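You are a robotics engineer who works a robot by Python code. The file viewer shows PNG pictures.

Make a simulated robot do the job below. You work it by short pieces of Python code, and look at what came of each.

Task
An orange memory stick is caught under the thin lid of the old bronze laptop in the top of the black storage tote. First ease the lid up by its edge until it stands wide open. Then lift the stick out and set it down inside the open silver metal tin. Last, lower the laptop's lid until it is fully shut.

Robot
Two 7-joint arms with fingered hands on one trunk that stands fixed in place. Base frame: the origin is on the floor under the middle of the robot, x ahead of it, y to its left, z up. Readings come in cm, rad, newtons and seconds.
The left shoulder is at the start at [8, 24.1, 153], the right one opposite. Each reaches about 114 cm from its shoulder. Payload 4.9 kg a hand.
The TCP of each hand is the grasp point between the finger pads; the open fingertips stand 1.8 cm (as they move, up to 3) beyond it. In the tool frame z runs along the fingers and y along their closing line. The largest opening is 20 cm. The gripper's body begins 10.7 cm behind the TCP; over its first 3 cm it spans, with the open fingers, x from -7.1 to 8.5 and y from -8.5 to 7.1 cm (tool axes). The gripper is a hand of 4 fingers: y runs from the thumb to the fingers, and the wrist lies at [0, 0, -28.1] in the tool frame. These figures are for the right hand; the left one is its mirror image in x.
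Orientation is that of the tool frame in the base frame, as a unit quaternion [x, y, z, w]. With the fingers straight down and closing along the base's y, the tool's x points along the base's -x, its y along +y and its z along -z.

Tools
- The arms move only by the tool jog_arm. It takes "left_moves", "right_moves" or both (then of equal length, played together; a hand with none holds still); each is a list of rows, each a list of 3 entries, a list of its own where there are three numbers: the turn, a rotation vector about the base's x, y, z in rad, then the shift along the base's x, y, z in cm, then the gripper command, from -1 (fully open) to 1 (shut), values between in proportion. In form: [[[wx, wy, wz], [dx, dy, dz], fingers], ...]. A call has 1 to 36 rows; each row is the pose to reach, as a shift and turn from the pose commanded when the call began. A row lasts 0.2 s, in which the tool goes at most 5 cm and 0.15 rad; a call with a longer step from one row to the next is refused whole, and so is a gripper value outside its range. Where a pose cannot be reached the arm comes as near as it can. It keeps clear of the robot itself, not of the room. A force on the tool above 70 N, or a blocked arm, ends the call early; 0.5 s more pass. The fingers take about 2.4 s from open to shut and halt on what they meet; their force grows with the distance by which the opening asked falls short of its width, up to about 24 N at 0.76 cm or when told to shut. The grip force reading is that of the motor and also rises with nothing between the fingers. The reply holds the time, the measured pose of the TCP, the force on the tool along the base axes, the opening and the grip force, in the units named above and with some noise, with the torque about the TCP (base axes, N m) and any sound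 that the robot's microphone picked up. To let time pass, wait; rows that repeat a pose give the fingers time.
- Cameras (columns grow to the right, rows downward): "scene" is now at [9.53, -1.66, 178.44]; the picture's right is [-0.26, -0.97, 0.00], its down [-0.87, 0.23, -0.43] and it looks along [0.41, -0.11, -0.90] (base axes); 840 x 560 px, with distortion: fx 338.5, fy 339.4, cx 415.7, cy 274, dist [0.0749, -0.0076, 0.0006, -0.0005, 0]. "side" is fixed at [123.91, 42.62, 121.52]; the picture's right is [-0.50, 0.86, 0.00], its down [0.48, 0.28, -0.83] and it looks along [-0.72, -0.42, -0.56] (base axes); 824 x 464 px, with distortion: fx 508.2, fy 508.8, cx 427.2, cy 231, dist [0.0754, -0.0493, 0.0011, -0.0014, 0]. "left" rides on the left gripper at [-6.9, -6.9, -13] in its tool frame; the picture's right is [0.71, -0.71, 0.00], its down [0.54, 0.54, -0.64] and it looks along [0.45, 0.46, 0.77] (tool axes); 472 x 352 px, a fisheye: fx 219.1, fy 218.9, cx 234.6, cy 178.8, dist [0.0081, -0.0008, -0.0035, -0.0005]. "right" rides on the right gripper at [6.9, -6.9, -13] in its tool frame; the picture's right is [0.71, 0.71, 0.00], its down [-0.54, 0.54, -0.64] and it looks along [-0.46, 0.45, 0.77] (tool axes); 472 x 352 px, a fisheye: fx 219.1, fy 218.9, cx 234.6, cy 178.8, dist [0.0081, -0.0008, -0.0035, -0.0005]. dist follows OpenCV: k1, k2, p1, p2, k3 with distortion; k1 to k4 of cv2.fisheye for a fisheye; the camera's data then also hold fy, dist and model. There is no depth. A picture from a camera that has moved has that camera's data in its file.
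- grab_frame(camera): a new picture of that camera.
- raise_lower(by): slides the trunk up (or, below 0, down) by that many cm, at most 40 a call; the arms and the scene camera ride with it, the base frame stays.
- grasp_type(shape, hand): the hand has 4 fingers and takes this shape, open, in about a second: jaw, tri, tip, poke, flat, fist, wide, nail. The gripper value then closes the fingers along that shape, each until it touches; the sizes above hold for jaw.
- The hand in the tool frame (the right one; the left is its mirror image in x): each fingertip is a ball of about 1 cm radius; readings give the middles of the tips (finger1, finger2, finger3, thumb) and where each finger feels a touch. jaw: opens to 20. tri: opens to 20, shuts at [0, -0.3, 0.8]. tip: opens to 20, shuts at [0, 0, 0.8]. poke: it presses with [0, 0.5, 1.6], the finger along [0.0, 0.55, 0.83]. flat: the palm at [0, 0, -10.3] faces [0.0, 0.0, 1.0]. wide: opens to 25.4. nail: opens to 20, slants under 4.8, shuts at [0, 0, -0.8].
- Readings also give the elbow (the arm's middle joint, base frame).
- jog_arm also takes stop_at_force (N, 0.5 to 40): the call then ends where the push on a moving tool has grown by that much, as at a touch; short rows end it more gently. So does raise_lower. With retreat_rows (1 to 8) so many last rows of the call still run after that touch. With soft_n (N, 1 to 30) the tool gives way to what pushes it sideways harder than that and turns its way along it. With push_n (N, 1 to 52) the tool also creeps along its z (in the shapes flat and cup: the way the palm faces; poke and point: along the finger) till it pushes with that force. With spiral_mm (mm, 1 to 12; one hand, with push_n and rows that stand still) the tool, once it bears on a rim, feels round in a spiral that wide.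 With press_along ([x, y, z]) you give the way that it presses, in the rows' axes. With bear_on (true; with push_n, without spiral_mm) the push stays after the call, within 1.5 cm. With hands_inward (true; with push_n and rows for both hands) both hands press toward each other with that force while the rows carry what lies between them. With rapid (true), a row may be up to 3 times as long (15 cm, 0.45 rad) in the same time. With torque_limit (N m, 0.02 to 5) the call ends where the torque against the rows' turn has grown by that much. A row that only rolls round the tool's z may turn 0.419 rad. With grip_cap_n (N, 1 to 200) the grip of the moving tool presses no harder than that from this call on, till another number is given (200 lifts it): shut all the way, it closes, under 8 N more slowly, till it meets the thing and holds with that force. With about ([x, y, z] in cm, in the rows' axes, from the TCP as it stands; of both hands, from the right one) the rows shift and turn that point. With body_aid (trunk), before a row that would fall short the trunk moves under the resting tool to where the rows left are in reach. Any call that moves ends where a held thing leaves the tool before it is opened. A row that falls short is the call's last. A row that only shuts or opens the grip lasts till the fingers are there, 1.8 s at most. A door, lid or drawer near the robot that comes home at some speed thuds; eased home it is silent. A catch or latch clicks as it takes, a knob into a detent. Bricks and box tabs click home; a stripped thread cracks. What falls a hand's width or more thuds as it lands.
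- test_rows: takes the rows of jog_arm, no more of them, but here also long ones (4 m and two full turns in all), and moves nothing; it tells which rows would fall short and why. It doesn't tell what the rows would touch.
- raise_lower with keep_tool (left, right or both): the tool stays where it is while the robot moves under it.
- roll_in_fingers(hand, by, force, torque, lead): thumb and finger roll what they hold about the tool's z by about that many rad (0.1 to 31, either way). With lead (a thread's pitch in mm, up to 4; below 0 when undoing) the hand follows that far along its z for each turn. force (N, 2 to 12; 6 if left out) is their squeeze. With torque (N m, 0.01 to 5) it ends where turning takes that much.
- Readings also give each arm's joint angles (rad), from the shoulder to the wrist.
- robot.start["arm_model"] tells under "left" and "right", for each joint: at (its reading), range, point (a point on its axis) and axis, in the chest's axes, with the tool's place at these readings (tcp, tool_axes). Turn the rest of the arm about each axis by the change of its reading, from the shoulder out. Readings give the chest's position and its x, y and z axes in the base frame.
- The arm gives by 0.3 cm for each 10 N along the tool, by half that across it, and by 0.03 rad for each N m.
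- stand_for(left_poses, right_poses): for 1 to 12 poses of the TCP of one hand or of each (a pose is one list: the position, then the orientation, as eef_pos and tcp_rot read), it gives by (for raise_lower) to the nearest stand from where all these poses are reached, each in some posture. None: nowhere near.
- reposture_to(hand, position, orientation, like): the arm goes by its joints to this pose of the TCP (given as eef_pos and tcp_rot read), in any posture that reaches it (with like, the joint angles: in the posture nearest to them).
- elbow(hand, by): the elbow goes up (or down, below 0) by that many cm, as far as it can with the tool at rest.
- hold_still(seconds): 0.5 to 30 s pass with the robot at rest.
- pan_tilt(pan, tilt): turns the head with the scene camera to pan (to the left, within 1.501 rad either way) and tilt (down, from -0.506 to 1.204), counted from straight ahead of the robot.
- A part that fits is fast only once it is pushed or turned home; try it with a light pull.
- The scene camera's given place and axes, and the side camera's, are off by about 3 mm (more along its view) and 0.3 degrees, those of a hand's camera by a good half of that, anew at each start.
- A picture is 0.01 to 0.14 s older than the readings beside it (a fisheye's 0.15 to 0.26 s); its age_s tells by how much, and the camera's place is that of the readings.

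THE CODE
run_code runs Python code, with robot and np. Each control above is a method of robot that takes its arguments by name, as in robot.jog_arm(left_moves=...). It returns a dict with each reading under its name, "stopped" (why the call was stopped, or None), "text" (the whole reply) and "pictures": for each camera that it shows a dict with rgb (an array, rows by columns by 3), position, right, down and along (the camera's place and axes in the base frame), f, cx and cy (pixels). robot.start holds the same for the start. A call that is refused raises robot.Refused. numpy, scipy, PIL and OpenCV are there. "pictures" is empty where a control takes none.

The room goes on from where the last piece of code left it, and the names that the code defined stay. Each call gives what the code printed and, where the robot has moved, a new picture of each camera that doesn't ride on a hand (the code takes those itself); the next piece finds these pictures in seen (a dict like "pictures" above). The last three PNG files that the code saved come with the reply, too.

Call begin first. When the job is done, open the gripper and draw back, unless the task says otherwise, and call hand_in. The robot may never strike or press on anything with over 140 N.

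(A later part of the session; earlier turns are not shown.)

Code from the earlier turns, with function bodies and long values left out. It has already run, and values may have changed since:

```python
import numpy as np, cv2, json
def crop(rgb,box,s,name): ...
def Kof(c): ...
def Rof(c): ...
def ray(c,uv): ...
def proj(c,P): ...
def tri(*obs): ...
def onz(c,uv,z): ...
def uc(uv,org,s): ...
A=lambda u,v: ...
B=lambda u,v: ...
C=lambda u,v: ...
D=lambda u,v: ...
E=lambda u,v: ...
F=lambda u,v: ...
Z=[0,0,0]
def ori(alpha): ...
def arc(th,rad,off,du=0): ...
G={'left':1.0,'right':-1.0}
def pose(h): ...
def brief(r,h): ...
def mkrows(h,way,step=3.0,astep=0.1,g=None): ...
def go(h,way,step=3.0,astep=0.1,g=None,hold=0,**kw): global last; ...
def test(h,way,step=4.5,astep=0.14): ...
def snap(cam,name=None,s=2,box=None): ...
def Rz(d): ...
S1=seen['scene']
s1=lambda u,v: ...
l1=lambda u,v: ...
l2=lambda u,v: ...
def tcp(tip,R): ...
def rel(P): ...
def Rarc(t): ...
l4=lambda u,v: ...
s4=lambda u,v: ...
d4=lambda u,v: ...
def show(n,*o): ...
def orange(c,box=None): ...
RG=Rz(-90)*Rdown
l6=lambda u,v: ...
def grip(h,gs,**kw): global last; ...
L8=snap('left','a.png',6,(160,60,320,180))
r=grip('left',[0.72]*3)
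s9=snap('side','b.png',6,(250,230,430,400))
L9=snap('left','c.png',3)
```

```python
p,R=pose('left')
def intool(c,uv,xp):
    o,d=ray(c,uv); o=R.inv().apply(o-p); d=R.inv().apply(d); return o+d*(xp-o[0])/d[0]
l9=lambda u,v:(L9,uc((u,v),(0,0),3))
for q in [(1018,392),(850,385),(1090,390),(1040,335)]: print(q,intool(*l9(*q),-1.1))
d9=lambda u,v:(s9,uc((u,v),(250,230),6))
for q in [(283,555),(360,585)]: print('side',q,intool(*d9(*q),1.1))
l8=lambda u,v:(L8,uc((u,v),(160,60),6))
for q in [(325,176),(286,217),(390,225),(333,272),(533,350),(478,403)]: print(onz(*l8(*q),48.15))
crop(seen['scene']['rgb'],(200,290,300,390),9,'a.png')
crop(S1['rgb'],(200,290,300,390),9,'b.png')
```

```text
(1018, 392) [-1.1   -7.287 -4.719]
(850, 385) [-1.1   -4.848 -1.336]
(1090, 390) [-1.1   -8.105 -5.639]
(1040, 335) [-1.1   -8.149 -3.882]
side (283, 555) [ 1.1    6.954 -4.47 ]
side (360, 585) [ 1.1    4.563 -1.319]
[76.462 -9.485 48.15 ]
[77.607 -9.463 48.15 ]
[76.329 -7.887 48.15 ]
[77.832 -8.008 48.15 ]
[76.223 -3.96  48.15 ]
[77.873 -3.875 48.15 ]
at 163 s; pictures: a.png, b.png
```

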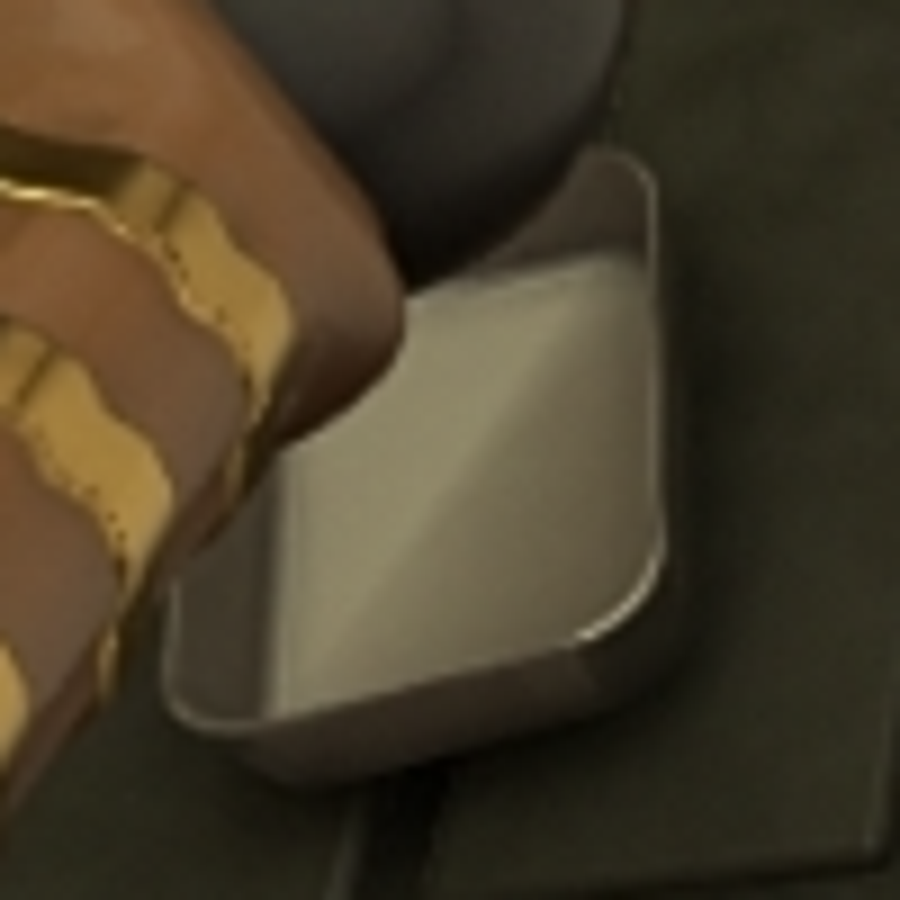

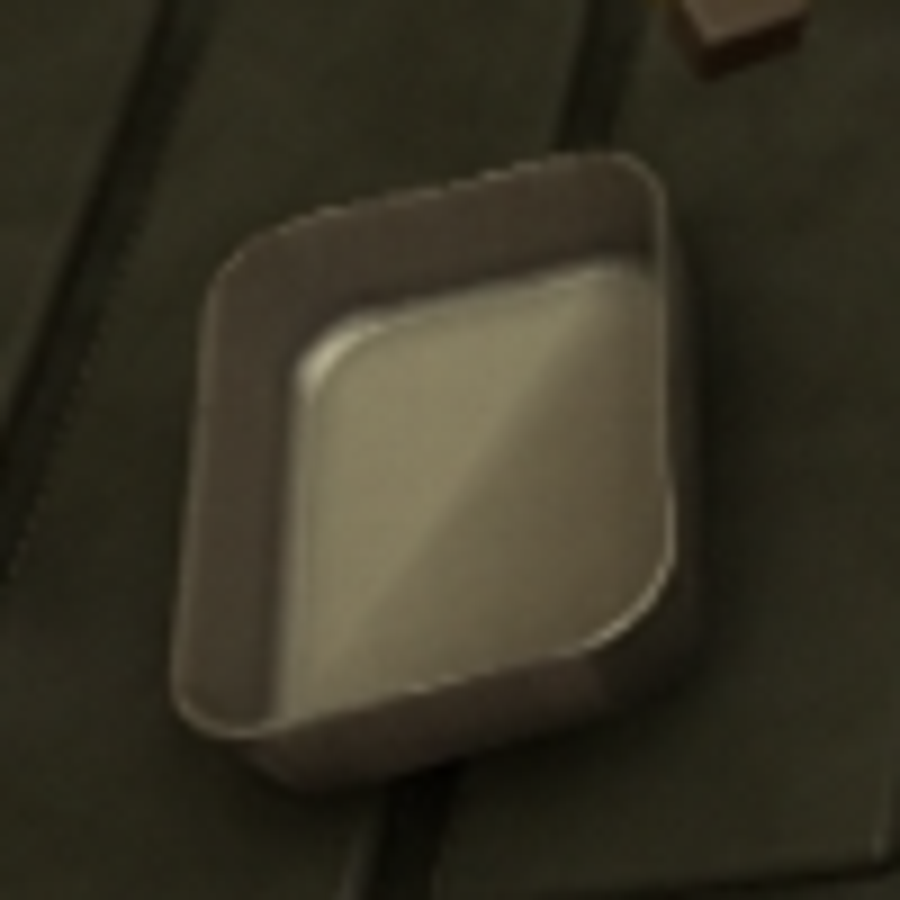

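```python
r=robot.grasp_type(shape='poke',hand='left'); last=r; G['left']=1.0
r=robot.hold_still(seconds=0.5); last=r; print(r['left_fingertips'])
Cc=np.array([77.05,-7.6,0])
def pusher(d,lat=-1.75,z=49.55): return (Cc+Rz(-d).apply([lat,3.1,0])+[0,0,z],Rz(-d)*RG)
test('left',[pusher(0,-3,52),pusher(0,-3)]+[pusher(d) for d in range(0,86,17)])
r=go('left',[pusher(0,-3,51.5)],step=1.5)
r=go('left',[pusher(0,-3,49.2)],step=0.2,stop_at_force=2.5)
print(r['left_fingertips'])
L9=snap('left','c.png',3)
```

```text
[[-3.42, 0.01, -3.97], [0.03, 3.35, -3.89], [3.4, 0.0, -3.95], [-0.07, -0.05, 0.78]]
every row is in reach
left fingertips at the last pose, as now bent (base frame): [[76.6, -5.9, 53.3], [80.3, -9.0, 53.4], [83.4, -5.3, 53.3], [80.0, -5.6, 48.6]]
t 167.2 stop None | pos [73.92, -4.61, 51.16] rot [0.707, 0.707, -0.001, 0.0] F [-0.1, 0.3, 0.6] T [-0.02, -0.01, 0.01] w 0.0 gf 0.0
   >> left joints allow a turn about the tool's z of: [4.014, -2.269]
t 169.7 stop None | pos [74.12, -4.42, 49.45] rot [0.707, 0.708, -0.001, -0.001] F [1.1, -0.4, -0.5] T [0.0, 0.01, -0.01] w 0.0 gf 0.1
   >> left joints allow a turn about the tool's z of: [4.014, -2.269]
[[-3.42, 0.01, -3.97], [0.03, 3.35, -3.89], [3.4, 0.0, -3.95], [-0.07, -0.05, 0.78]]
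at 170 s; pictures: scene, side, c.png
```

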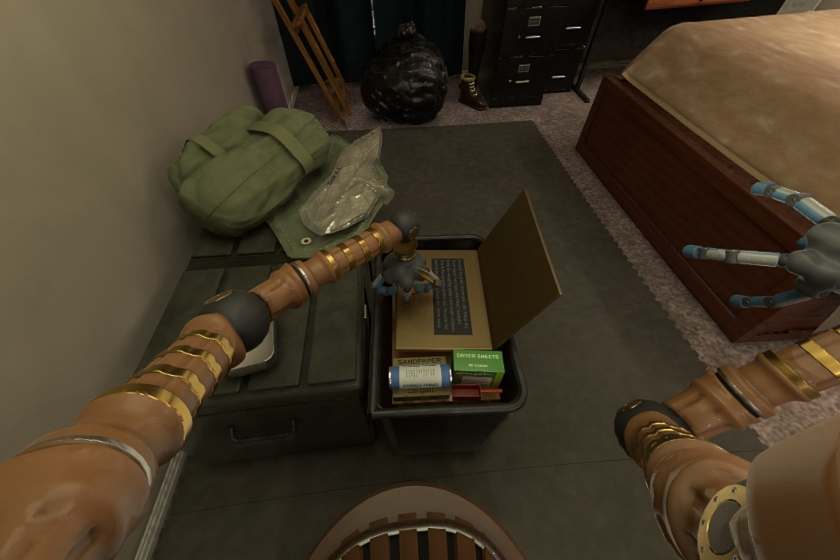

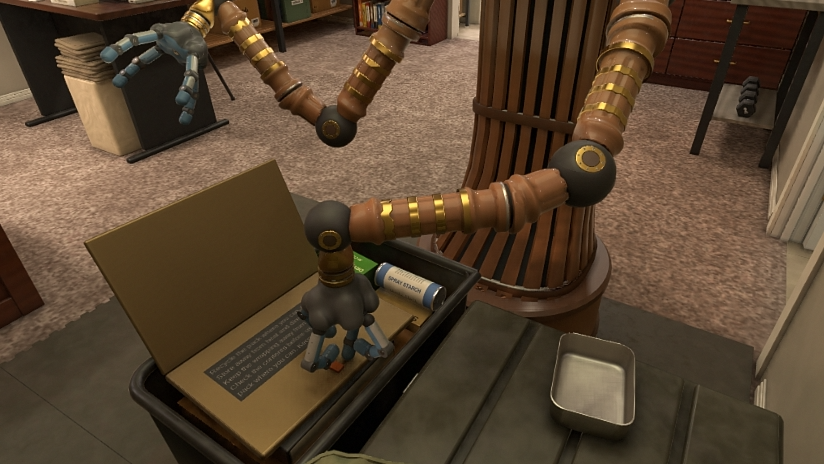

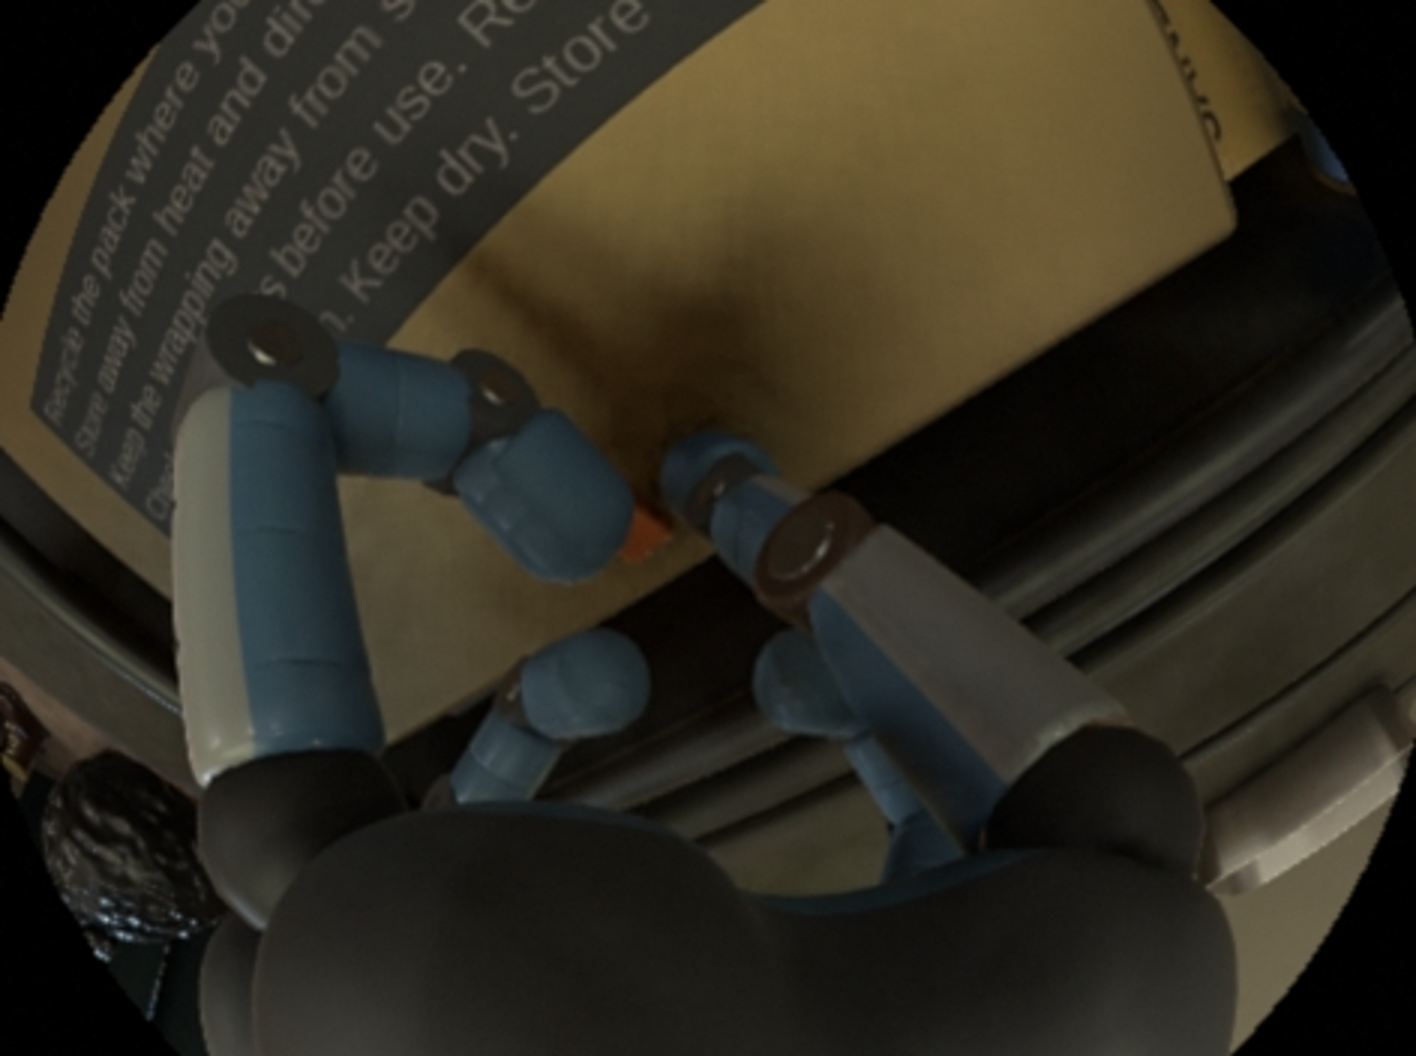

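```python
zz=49.48
r=go('left',[pusher(0,-1.75,zz)]+[pusher(d,-1.75,zz) for d in range(5,46,5)],step=0.35,astep=0.05,stop_at_force=4,hold=1)
L9=snap('left','c.png',3)
s=snap('scene','a.png',8,(360,240,480,340))
s=snap('side','b.png',6,(250,270,430,420))
```

```text
t 174.5 stop None | pos [78.02, -4.2, 49.35] rot [0.923, 0.384, 0.003, 0.001] F [-0.6, 0.1, 0.1] T [0.01, 0.03, 0.0] w 0.0 gf 0.2
   >> left joints allow a turn about the tool's z of: [3.142, -3.142]
at 175 s; pictures: scene, side, c.png, a.png, b.png
```

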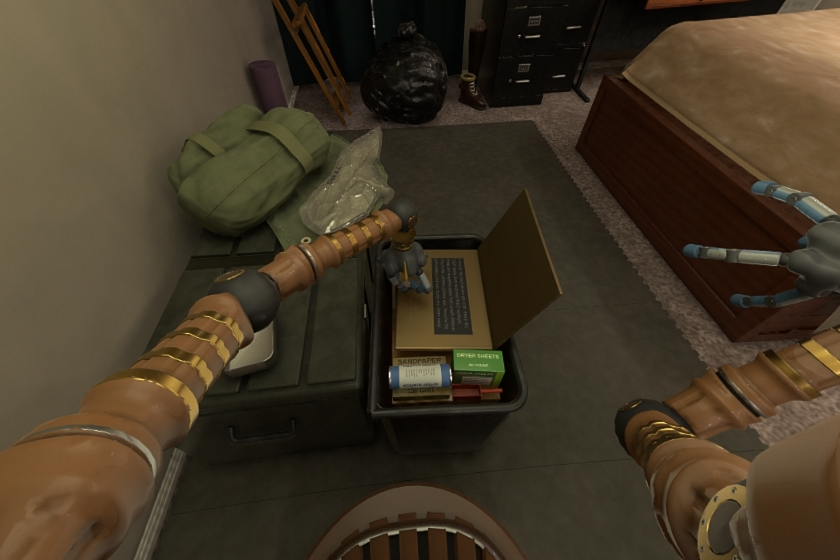

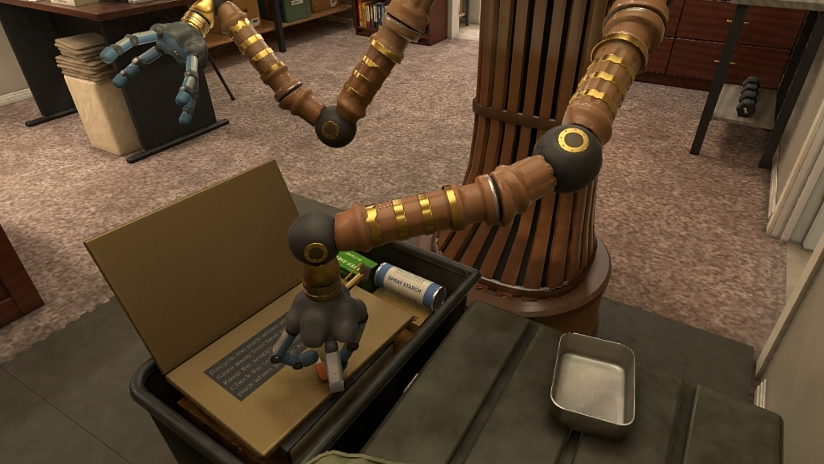

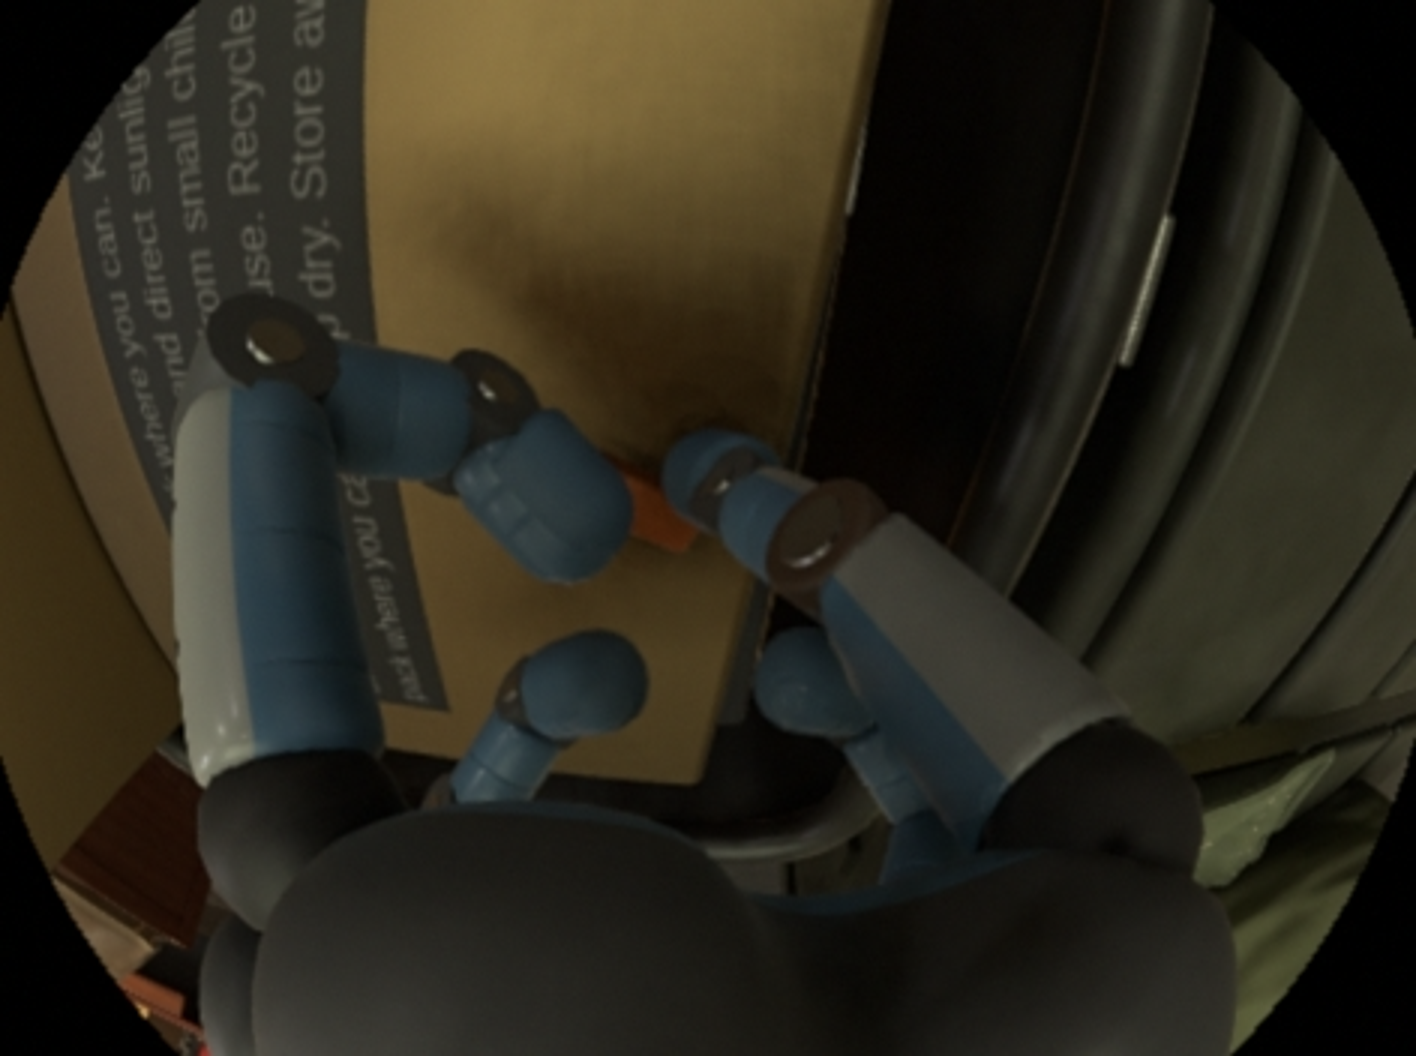

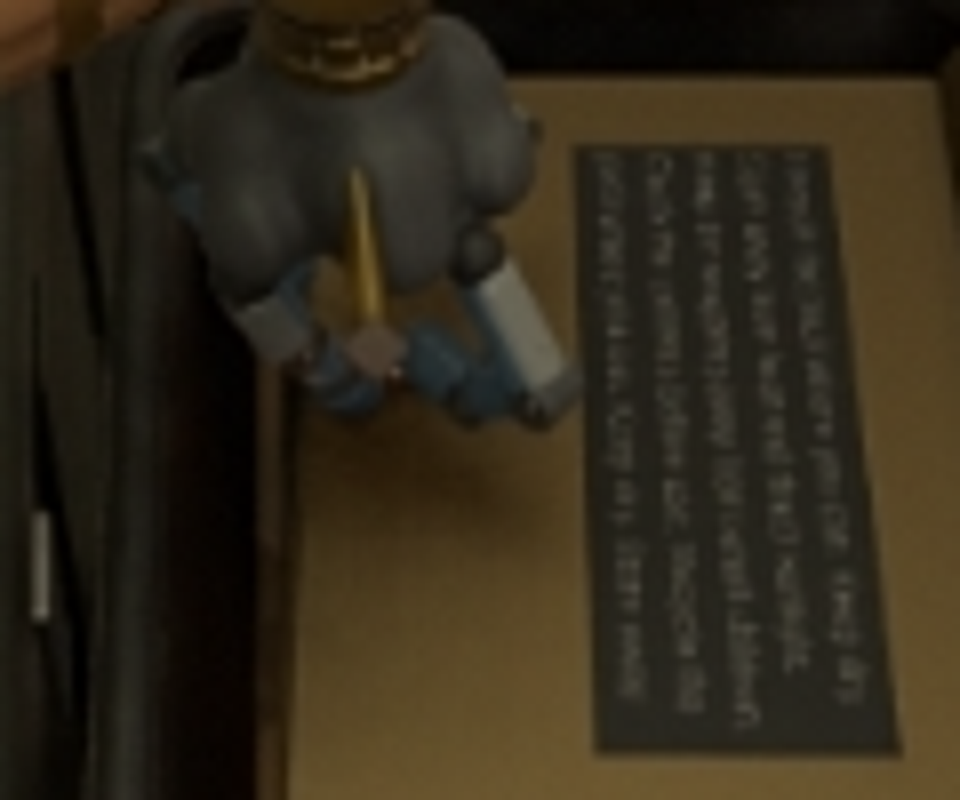

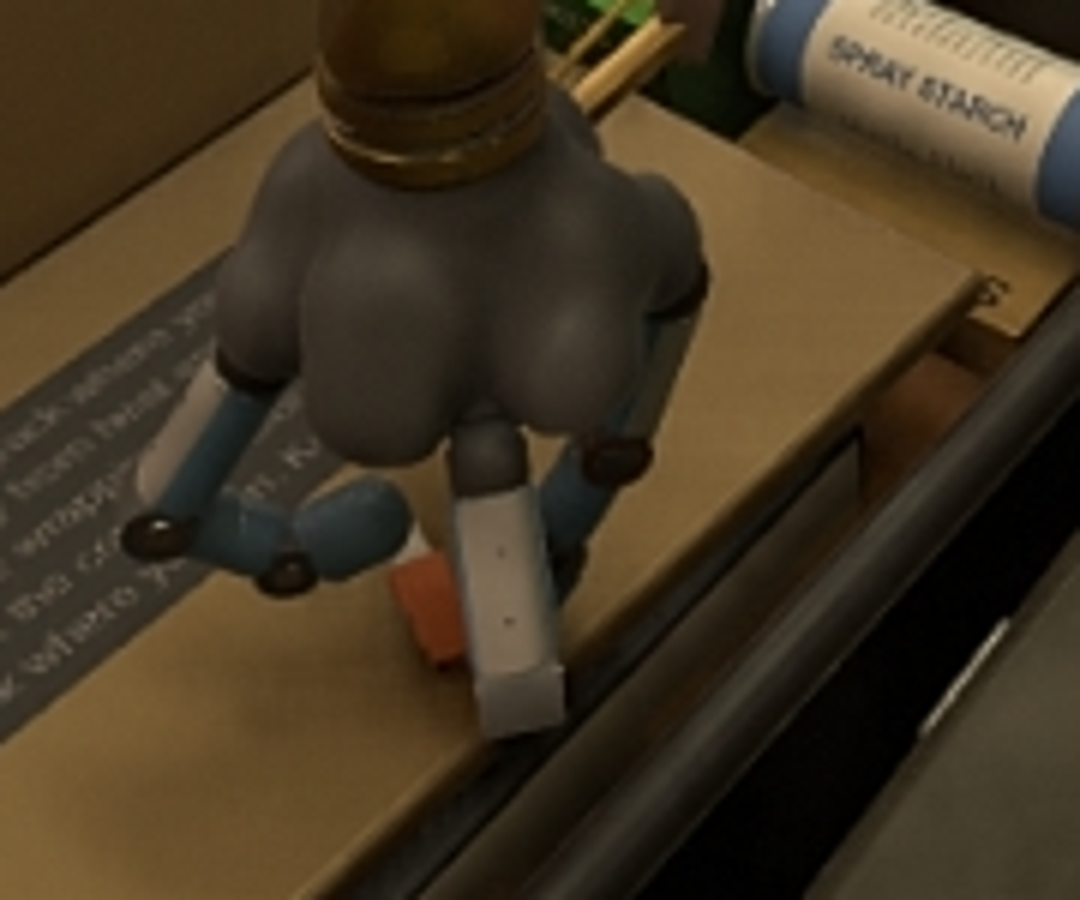

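```python
zz=49.42
r=go('left',[pusher(d,-1.75,zz) for d in range(50,96,5)],step=0.35,astep=0.05,stop_at_force=4,hold=1)
r=go('left',[pusher(95,-2.5,49.9),pusher(95,-2.5,53),([78.5,-6,60],Rz(-90)*RG)],step=1.2)
r=robot.grasp_type(shape='nail',hand='left'); last=r
r=grip('left',[0.68]*3)
L10=snap('left','c.png',3)
S10=snap('scene','a.png',8,(360,240,480,340))
D10=snap('side','b.png',6,(250,270,430,420))
```

```text
t 179.0 stop None | pos [80.29, -6.05, 49.58] rot [0.999, -0.048, -0.005, -0.001] F [0.4, 0.0, 0.1] T [0.0, 0.01, 0.01] w 0.0 gf 0.1
   >> left joints allow a turn about the tool's z of: [2.094, -4.014]
t 181.6 stop None | pos [78.46, -6.05, 59.94] rot [1.0, 0.001, 0.003, 0.002] F [0.4, -0.8, 0.9] T [-0.03, 0.01, 0.0] w 0.0 gf 0.0
   >> left joints allow a turn about the tool's z of: [2.269, -3.84]
t 186.0 stop None | pos [78.43, -6.02, 59.96] rot [1.0, 0.001, 0.003, 0.003] F [-0.7, 0.0, 0.1] T [0.0, 0.03, -0.03] w 3.23 gf 0.0
   >> left joints allow a turn about the tool's z of: [2.269, -3.84]
[[-14.55, -0.04, -1.29], [-0.07, 2.48, -0.81], [14.59, 0.01, -1.31], [0.0, -2.55, -0.85]]
at 186 s; pictures: scene, side, c.png, a.png, b.png
```

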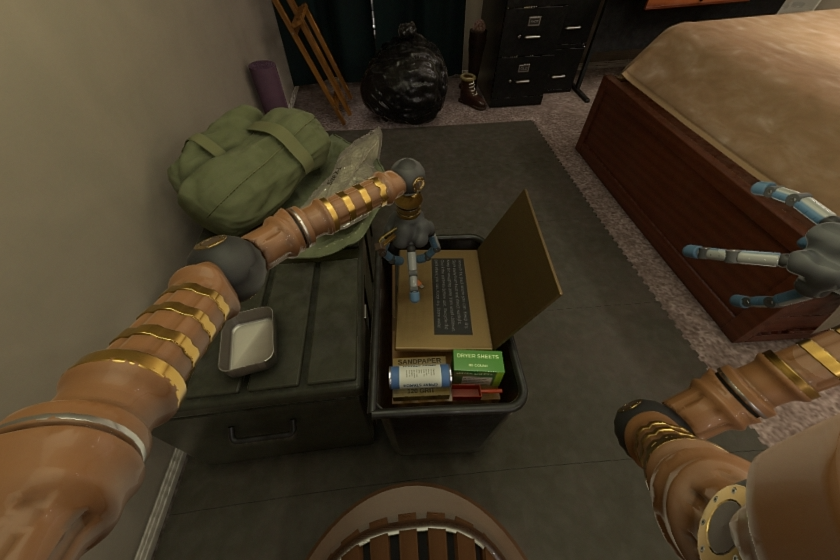

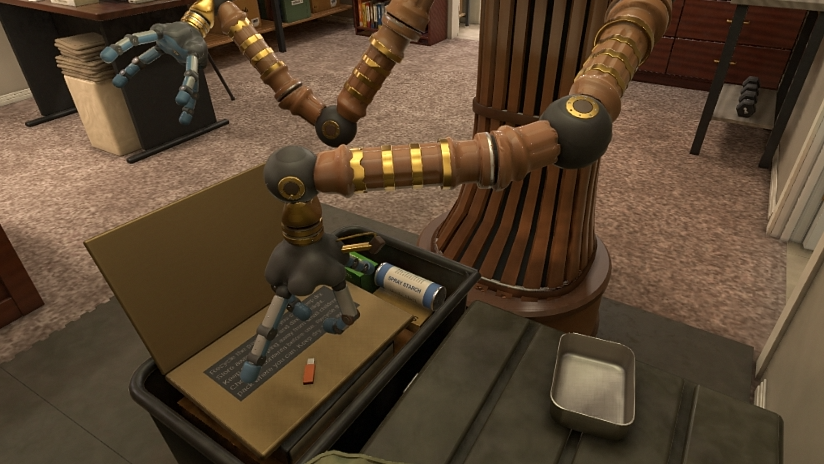

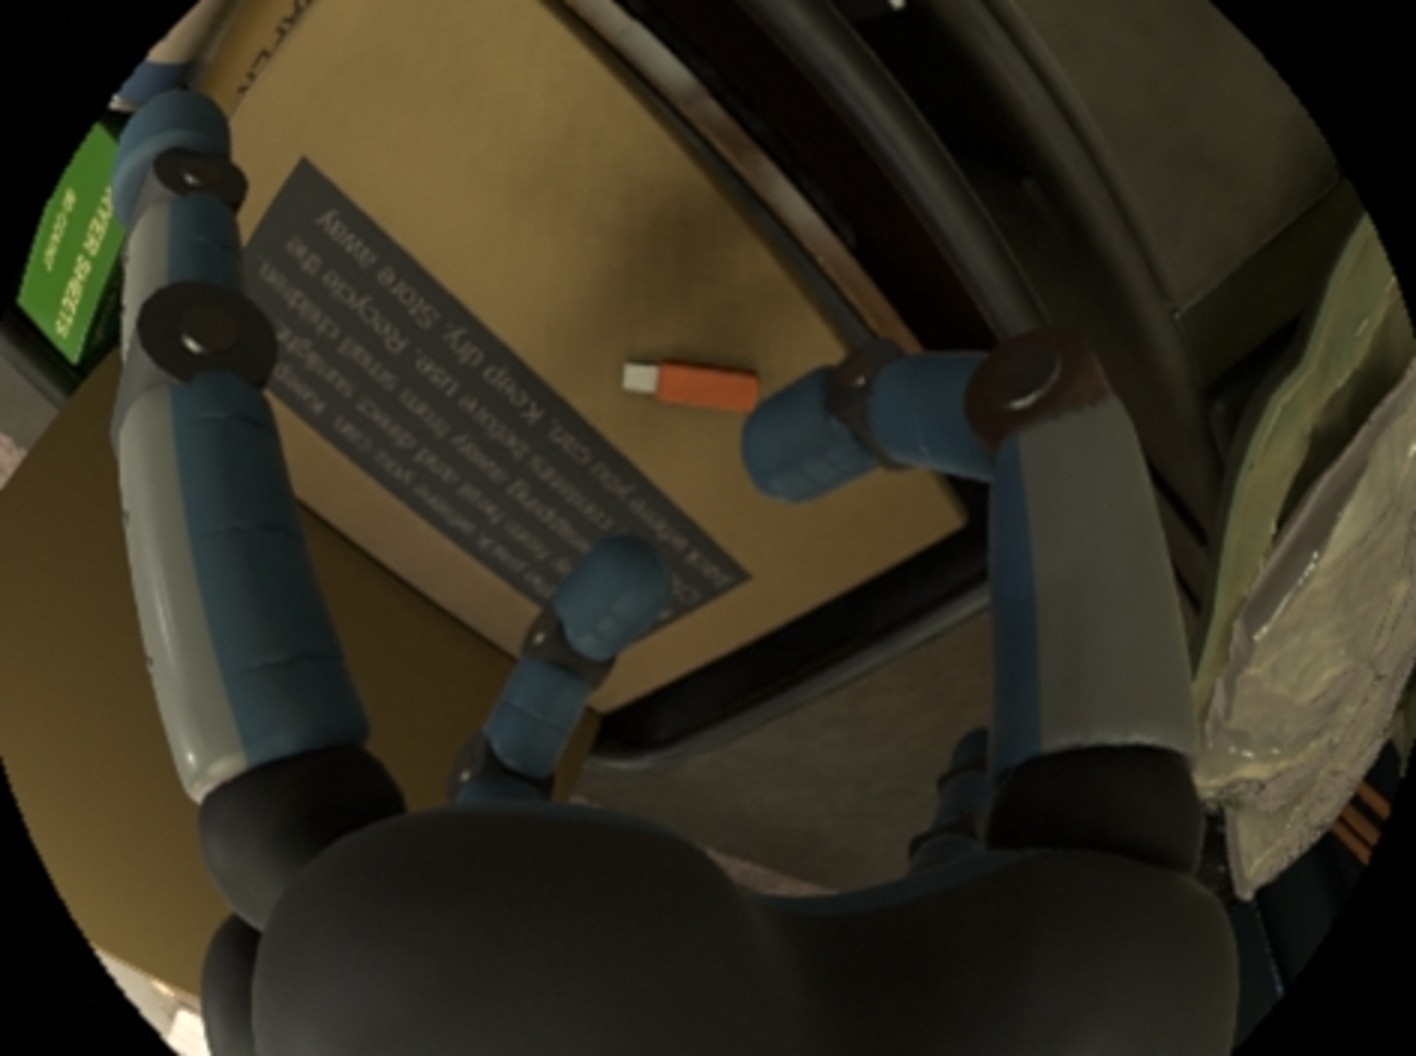

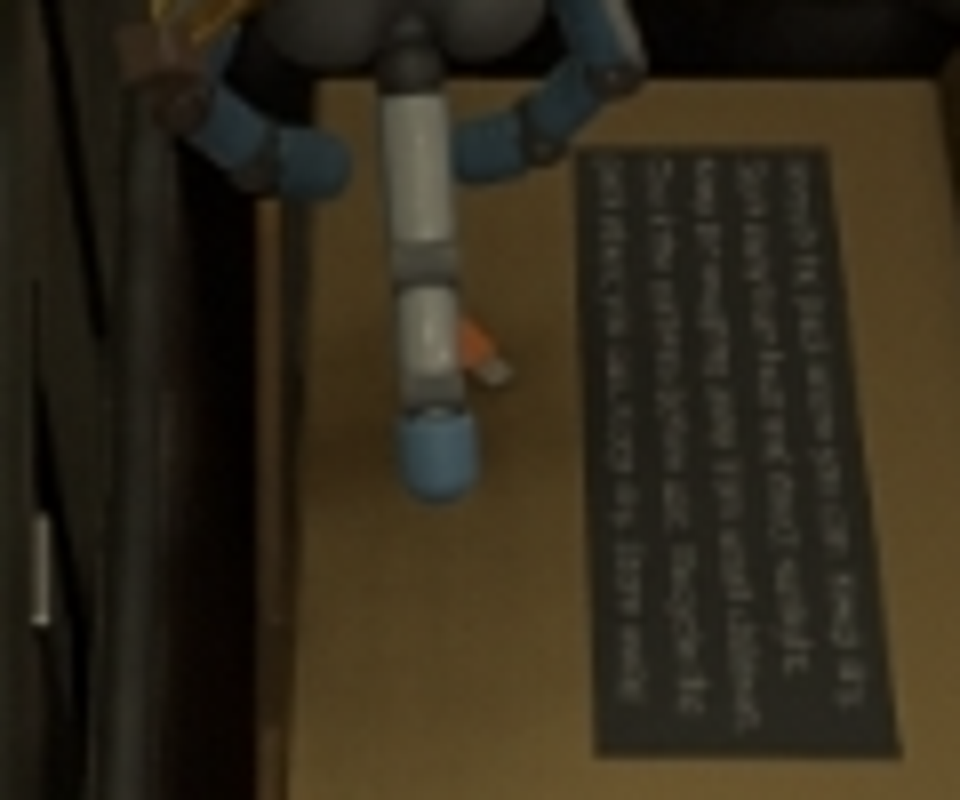

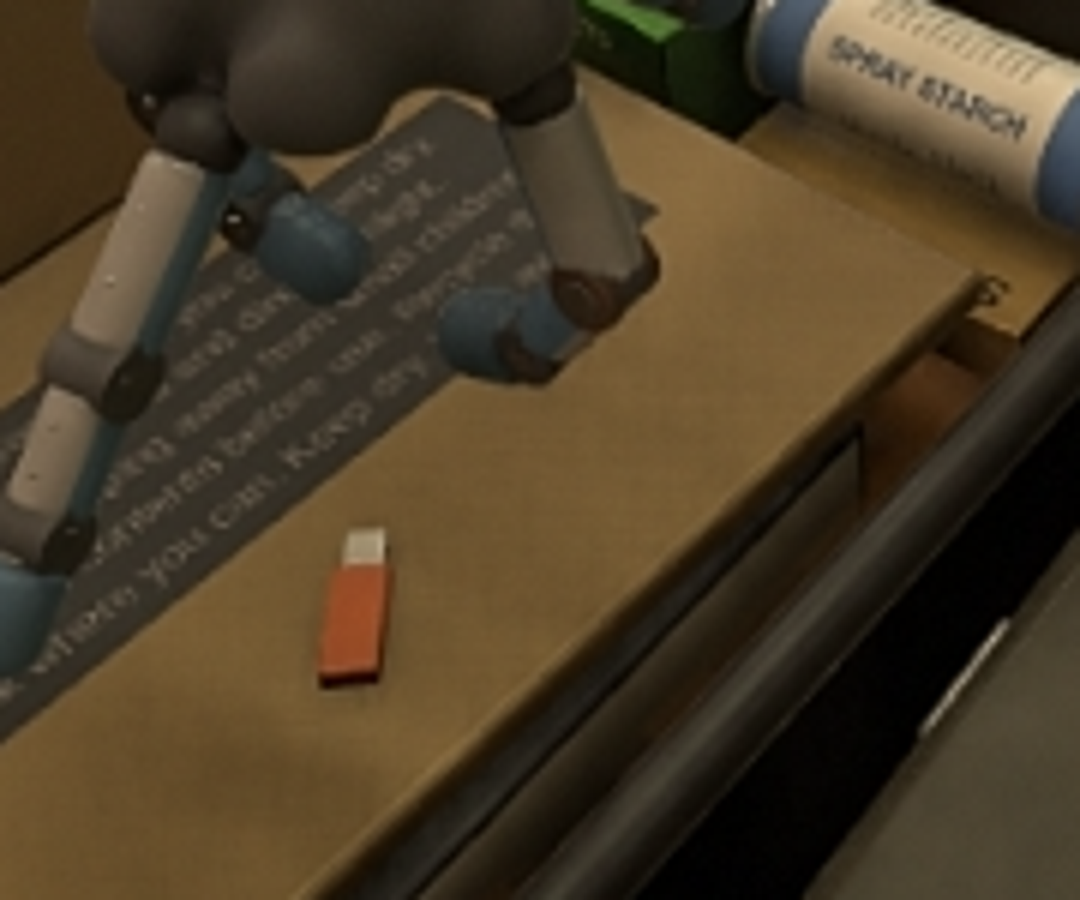

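```python
l10=lambda u,v:(L10,uc((u,v),(0,0),3))
d10=lambda u,v:(D10,uc((u,v),(250,270),6))
Q=np.array([onz(*l10(*q),48.15) for q in [(660,366),(657,399),(757,378),(755,412),(624,363),(622,391)]]); print(Q)
Q2=np.array([onz(*d10(*q),48.15) for q in [(388,565),(335,567),(379,670),(319,675)]]); print(Q2)
for q in (Q,Q2):
    a=(q[2]+q[3]-q[0]-q[1])/2; print(q[:4].mean(0),np.degrees(np.arctan2(a[1],a[0])),np.linalg.norm(a))
a=(Q[2]+Q[3]-Q[0]-Q[1])/2; ang=np.degrees(np.arctan2(a[1],a[0])); cen=Q[:4].mean(0)-a/np.linalg.norm(a)*0.15
RN=Rz(ang-90)*RG
print(cen,RN.as_matrix(),cen+RN.apply([14.5,0,0]),cen+RN.apply([-14.5,0,0]))
test('left',[([cen[0],cen[1],55],RN),([cen[0],cen[1],47.5],RN)])
r=go('left',[([cen[0],cen[1],55],RN),([cen[0],cen[1],51.5],RN)],step=1,stop_at_force=3,hold=2)
L11=snap('left','c.png',3)
D11=snap('side','b.png',4,(180,270,430,464))
```

```text
[[ 78.459  -8.712  48.15 ]
 [ 79.429  -9.936  48.15 ]
 [ 81.673  -6.273  48.15 ]
 [ 82.818  -7.438  48.15 ]
 [ 77.301  -9.641  48.15 ]
 [ 78.108 -10.682  48.15 ]]
[[78.328 -8.106 48.15 ]
 [79.19  -9.465 48.15 ]
 [81.526 -5.677 48.15 ]
 [82.539 -7.094 48.15 ]]
[80.595 -8.09  48.15 ] 36.79509707516941 4.122464764184805
[80.396 -7.586 48.15 ] 36.2496480394327 4.058514982882328
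[80.474 -8.18  48.15 ] [[ 0.801  0.599  0.   ]
 [ 0.599 -0.801  0.   ]
 [ 0.     0.    -1.   ]] [92.086  0.505 48.15 ] [ 68.863 -16.864  48.15 ]
every row is in reach
left fingertips at the last pose, as now bent (base frame): [[68.9, -17.0, 48.8], [82.1, -10.2, 48.3], [92.2, 0.6, 48.8], [79.0, -6.1, 48.3]]
t 190.4 stop None | pos [80.57, -8.27, 51.51] rot [0.949, 0.316, -0.001, -0.003] F [-0.9, -0.4, -0.8] T [0.0, -0.01, -0.01] w 3.23 gf 0.2
   >> left joints allow a turn about the tool's z of: [2.793, -3.142]
at 190 s; pictures: scene, side, c.png, b.png
```

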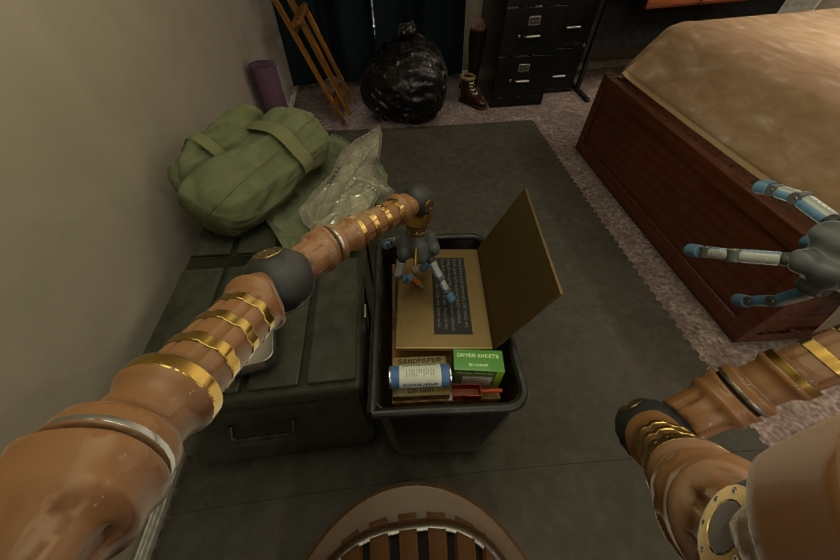

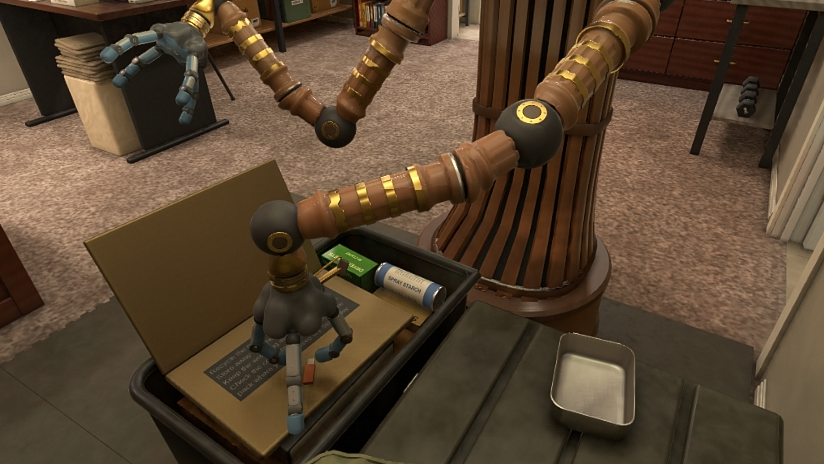

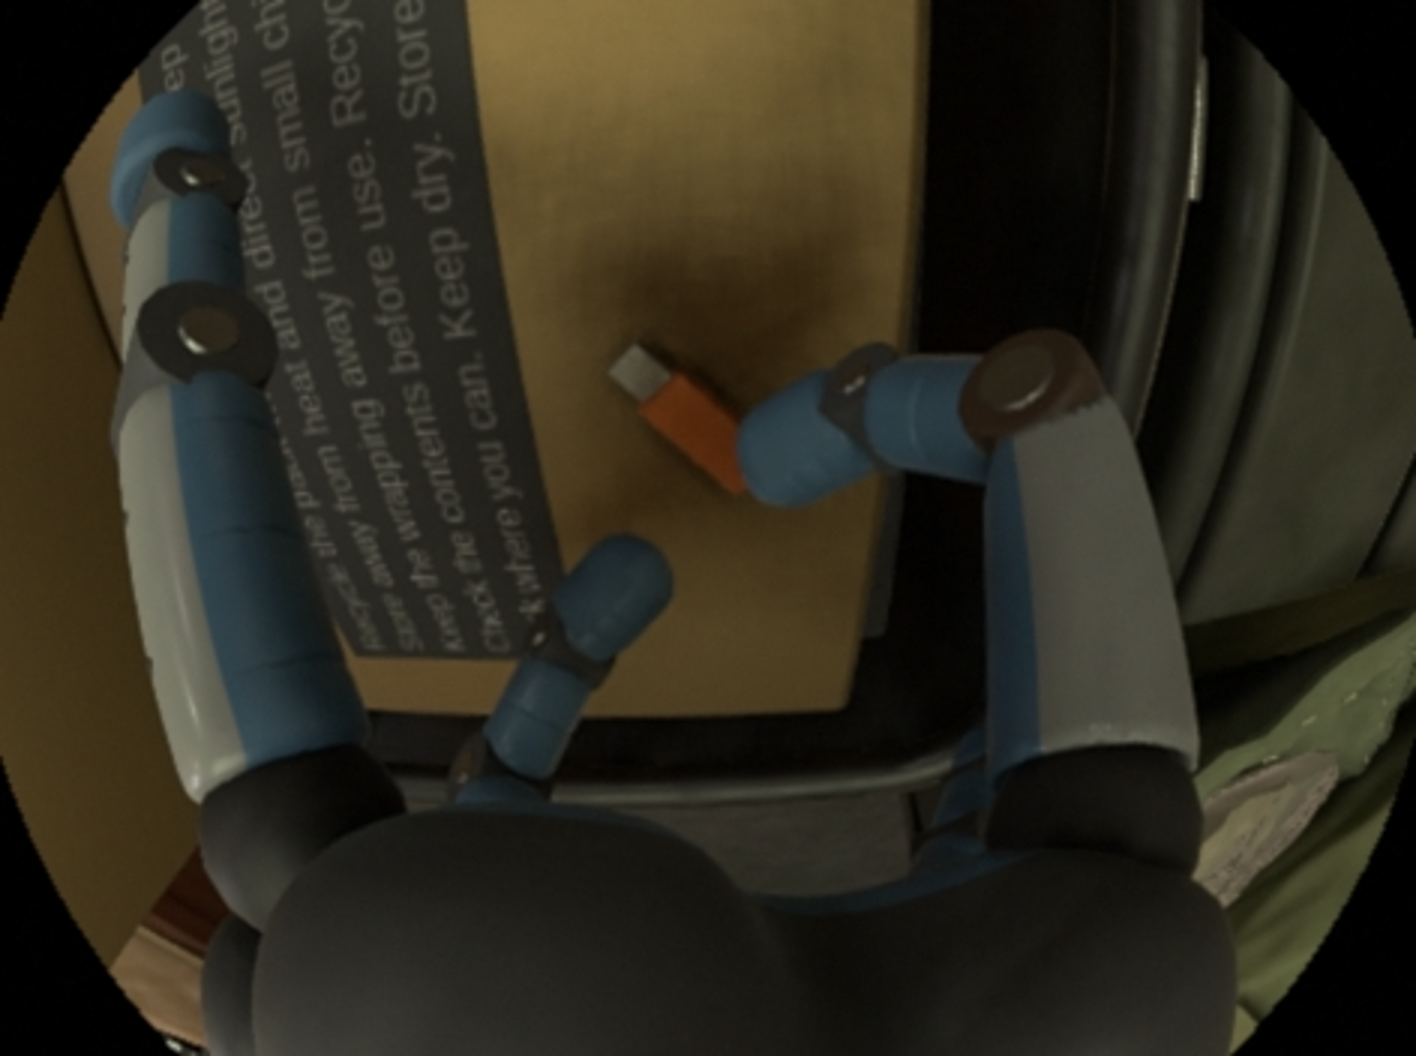

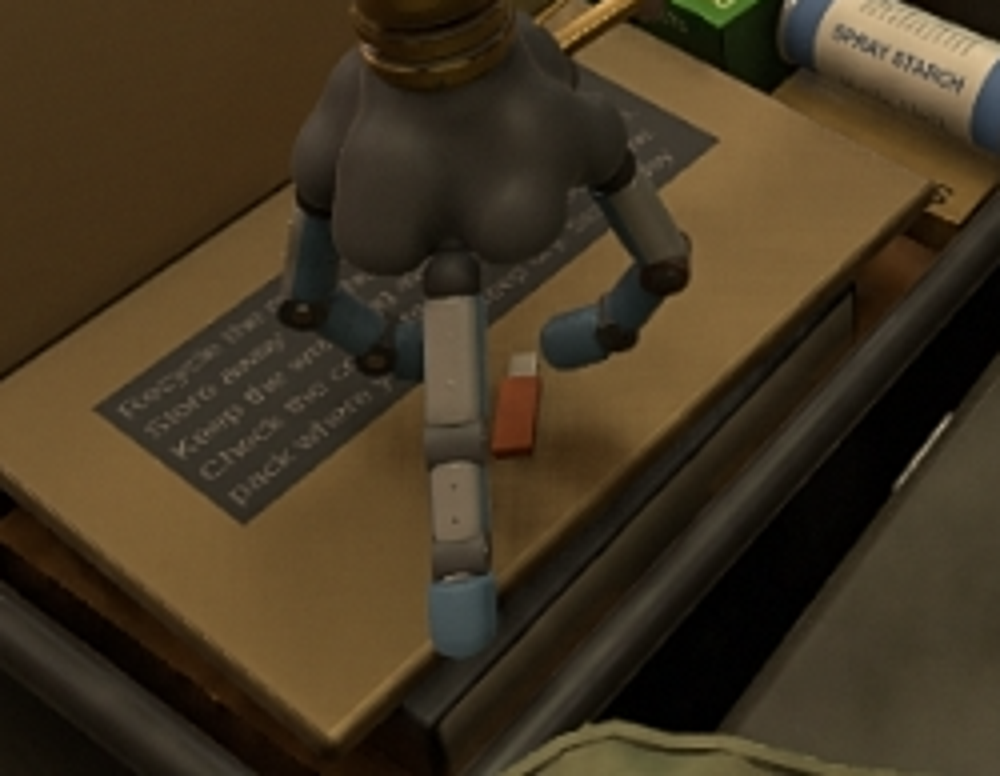

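```python
l11=lambda u,v:(L11,uc((u,v),(0,0),3))
print(np.array([onz(*l11(*q),48.15) for q in [(678,375),(642,410),(735,493),(638,343),(608,372)]]))
r=go('left',[([cen[0],cen[1]+0.05,49.0],RN)],step=0.5,stop_at_force=3,hold=1)
if not r['stopped']:
    r=go('left',[([cen[0],cen[1]+0.05,47.2],RN)],step=0.15,stop_at_force=3)
print(r['left_fingertips'])
L12=snap('left','c.png',3)
D11=snap('side','b.png',4,(180,270,430,464))
```

```text
[[ 78.638  -8.72   48.15 ]
 [ 79.564  -9.898  48.15 ]
 [ 82.813  -7.646  48.15 ]
 [ 77.532  -9.616  48.15 ]
 [ 78.244 -10.591  48.15 ]]
t 192.0 stop None | pos [80.38, -8.0, 48.99] rot [0.949, 0.316, 0.0, 0.002] F [0.7, -0.8, -0.3] T [-0.01, -0.01, 0.05] w 3.23 gf 0.0
   >> left joints allow a turn about the tool's z of: [2.793, -3.316]
t 194.9 stop stopped in row 12 (left hand): the force on the tool changed by as much as was asked; the commanded pose now lies on the row's line, as far along as the tool got | pos [80.54, -8.04, 47.57] rot [0.949, 0.317, 0.0, 0.002] F [0.5, -0.1, 2.1] T [0.02, -0.01, -0.03] w 3.13 gf 0.0
   >> left_touch: [-, [0.06, 2.56, 0.2], -, [-0.04, -2.48, 0.23]]
   >> left joints allow a turn about the tool's z of: [2.793, -3.316]
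   >> stopped in row 12 (left hand): the force on the tool changed by as much as was asked; the commanded pose now lies on the row's line, as far along as the tool got
[[-14.55, -0.04, -1.29], [-0.07, 2.48, -0.81], [14.59, 0.01, -1.31], [-0.02, -2.53, -0.85]]
at 195 s; pictures: scene, side, c.png, b.png
```

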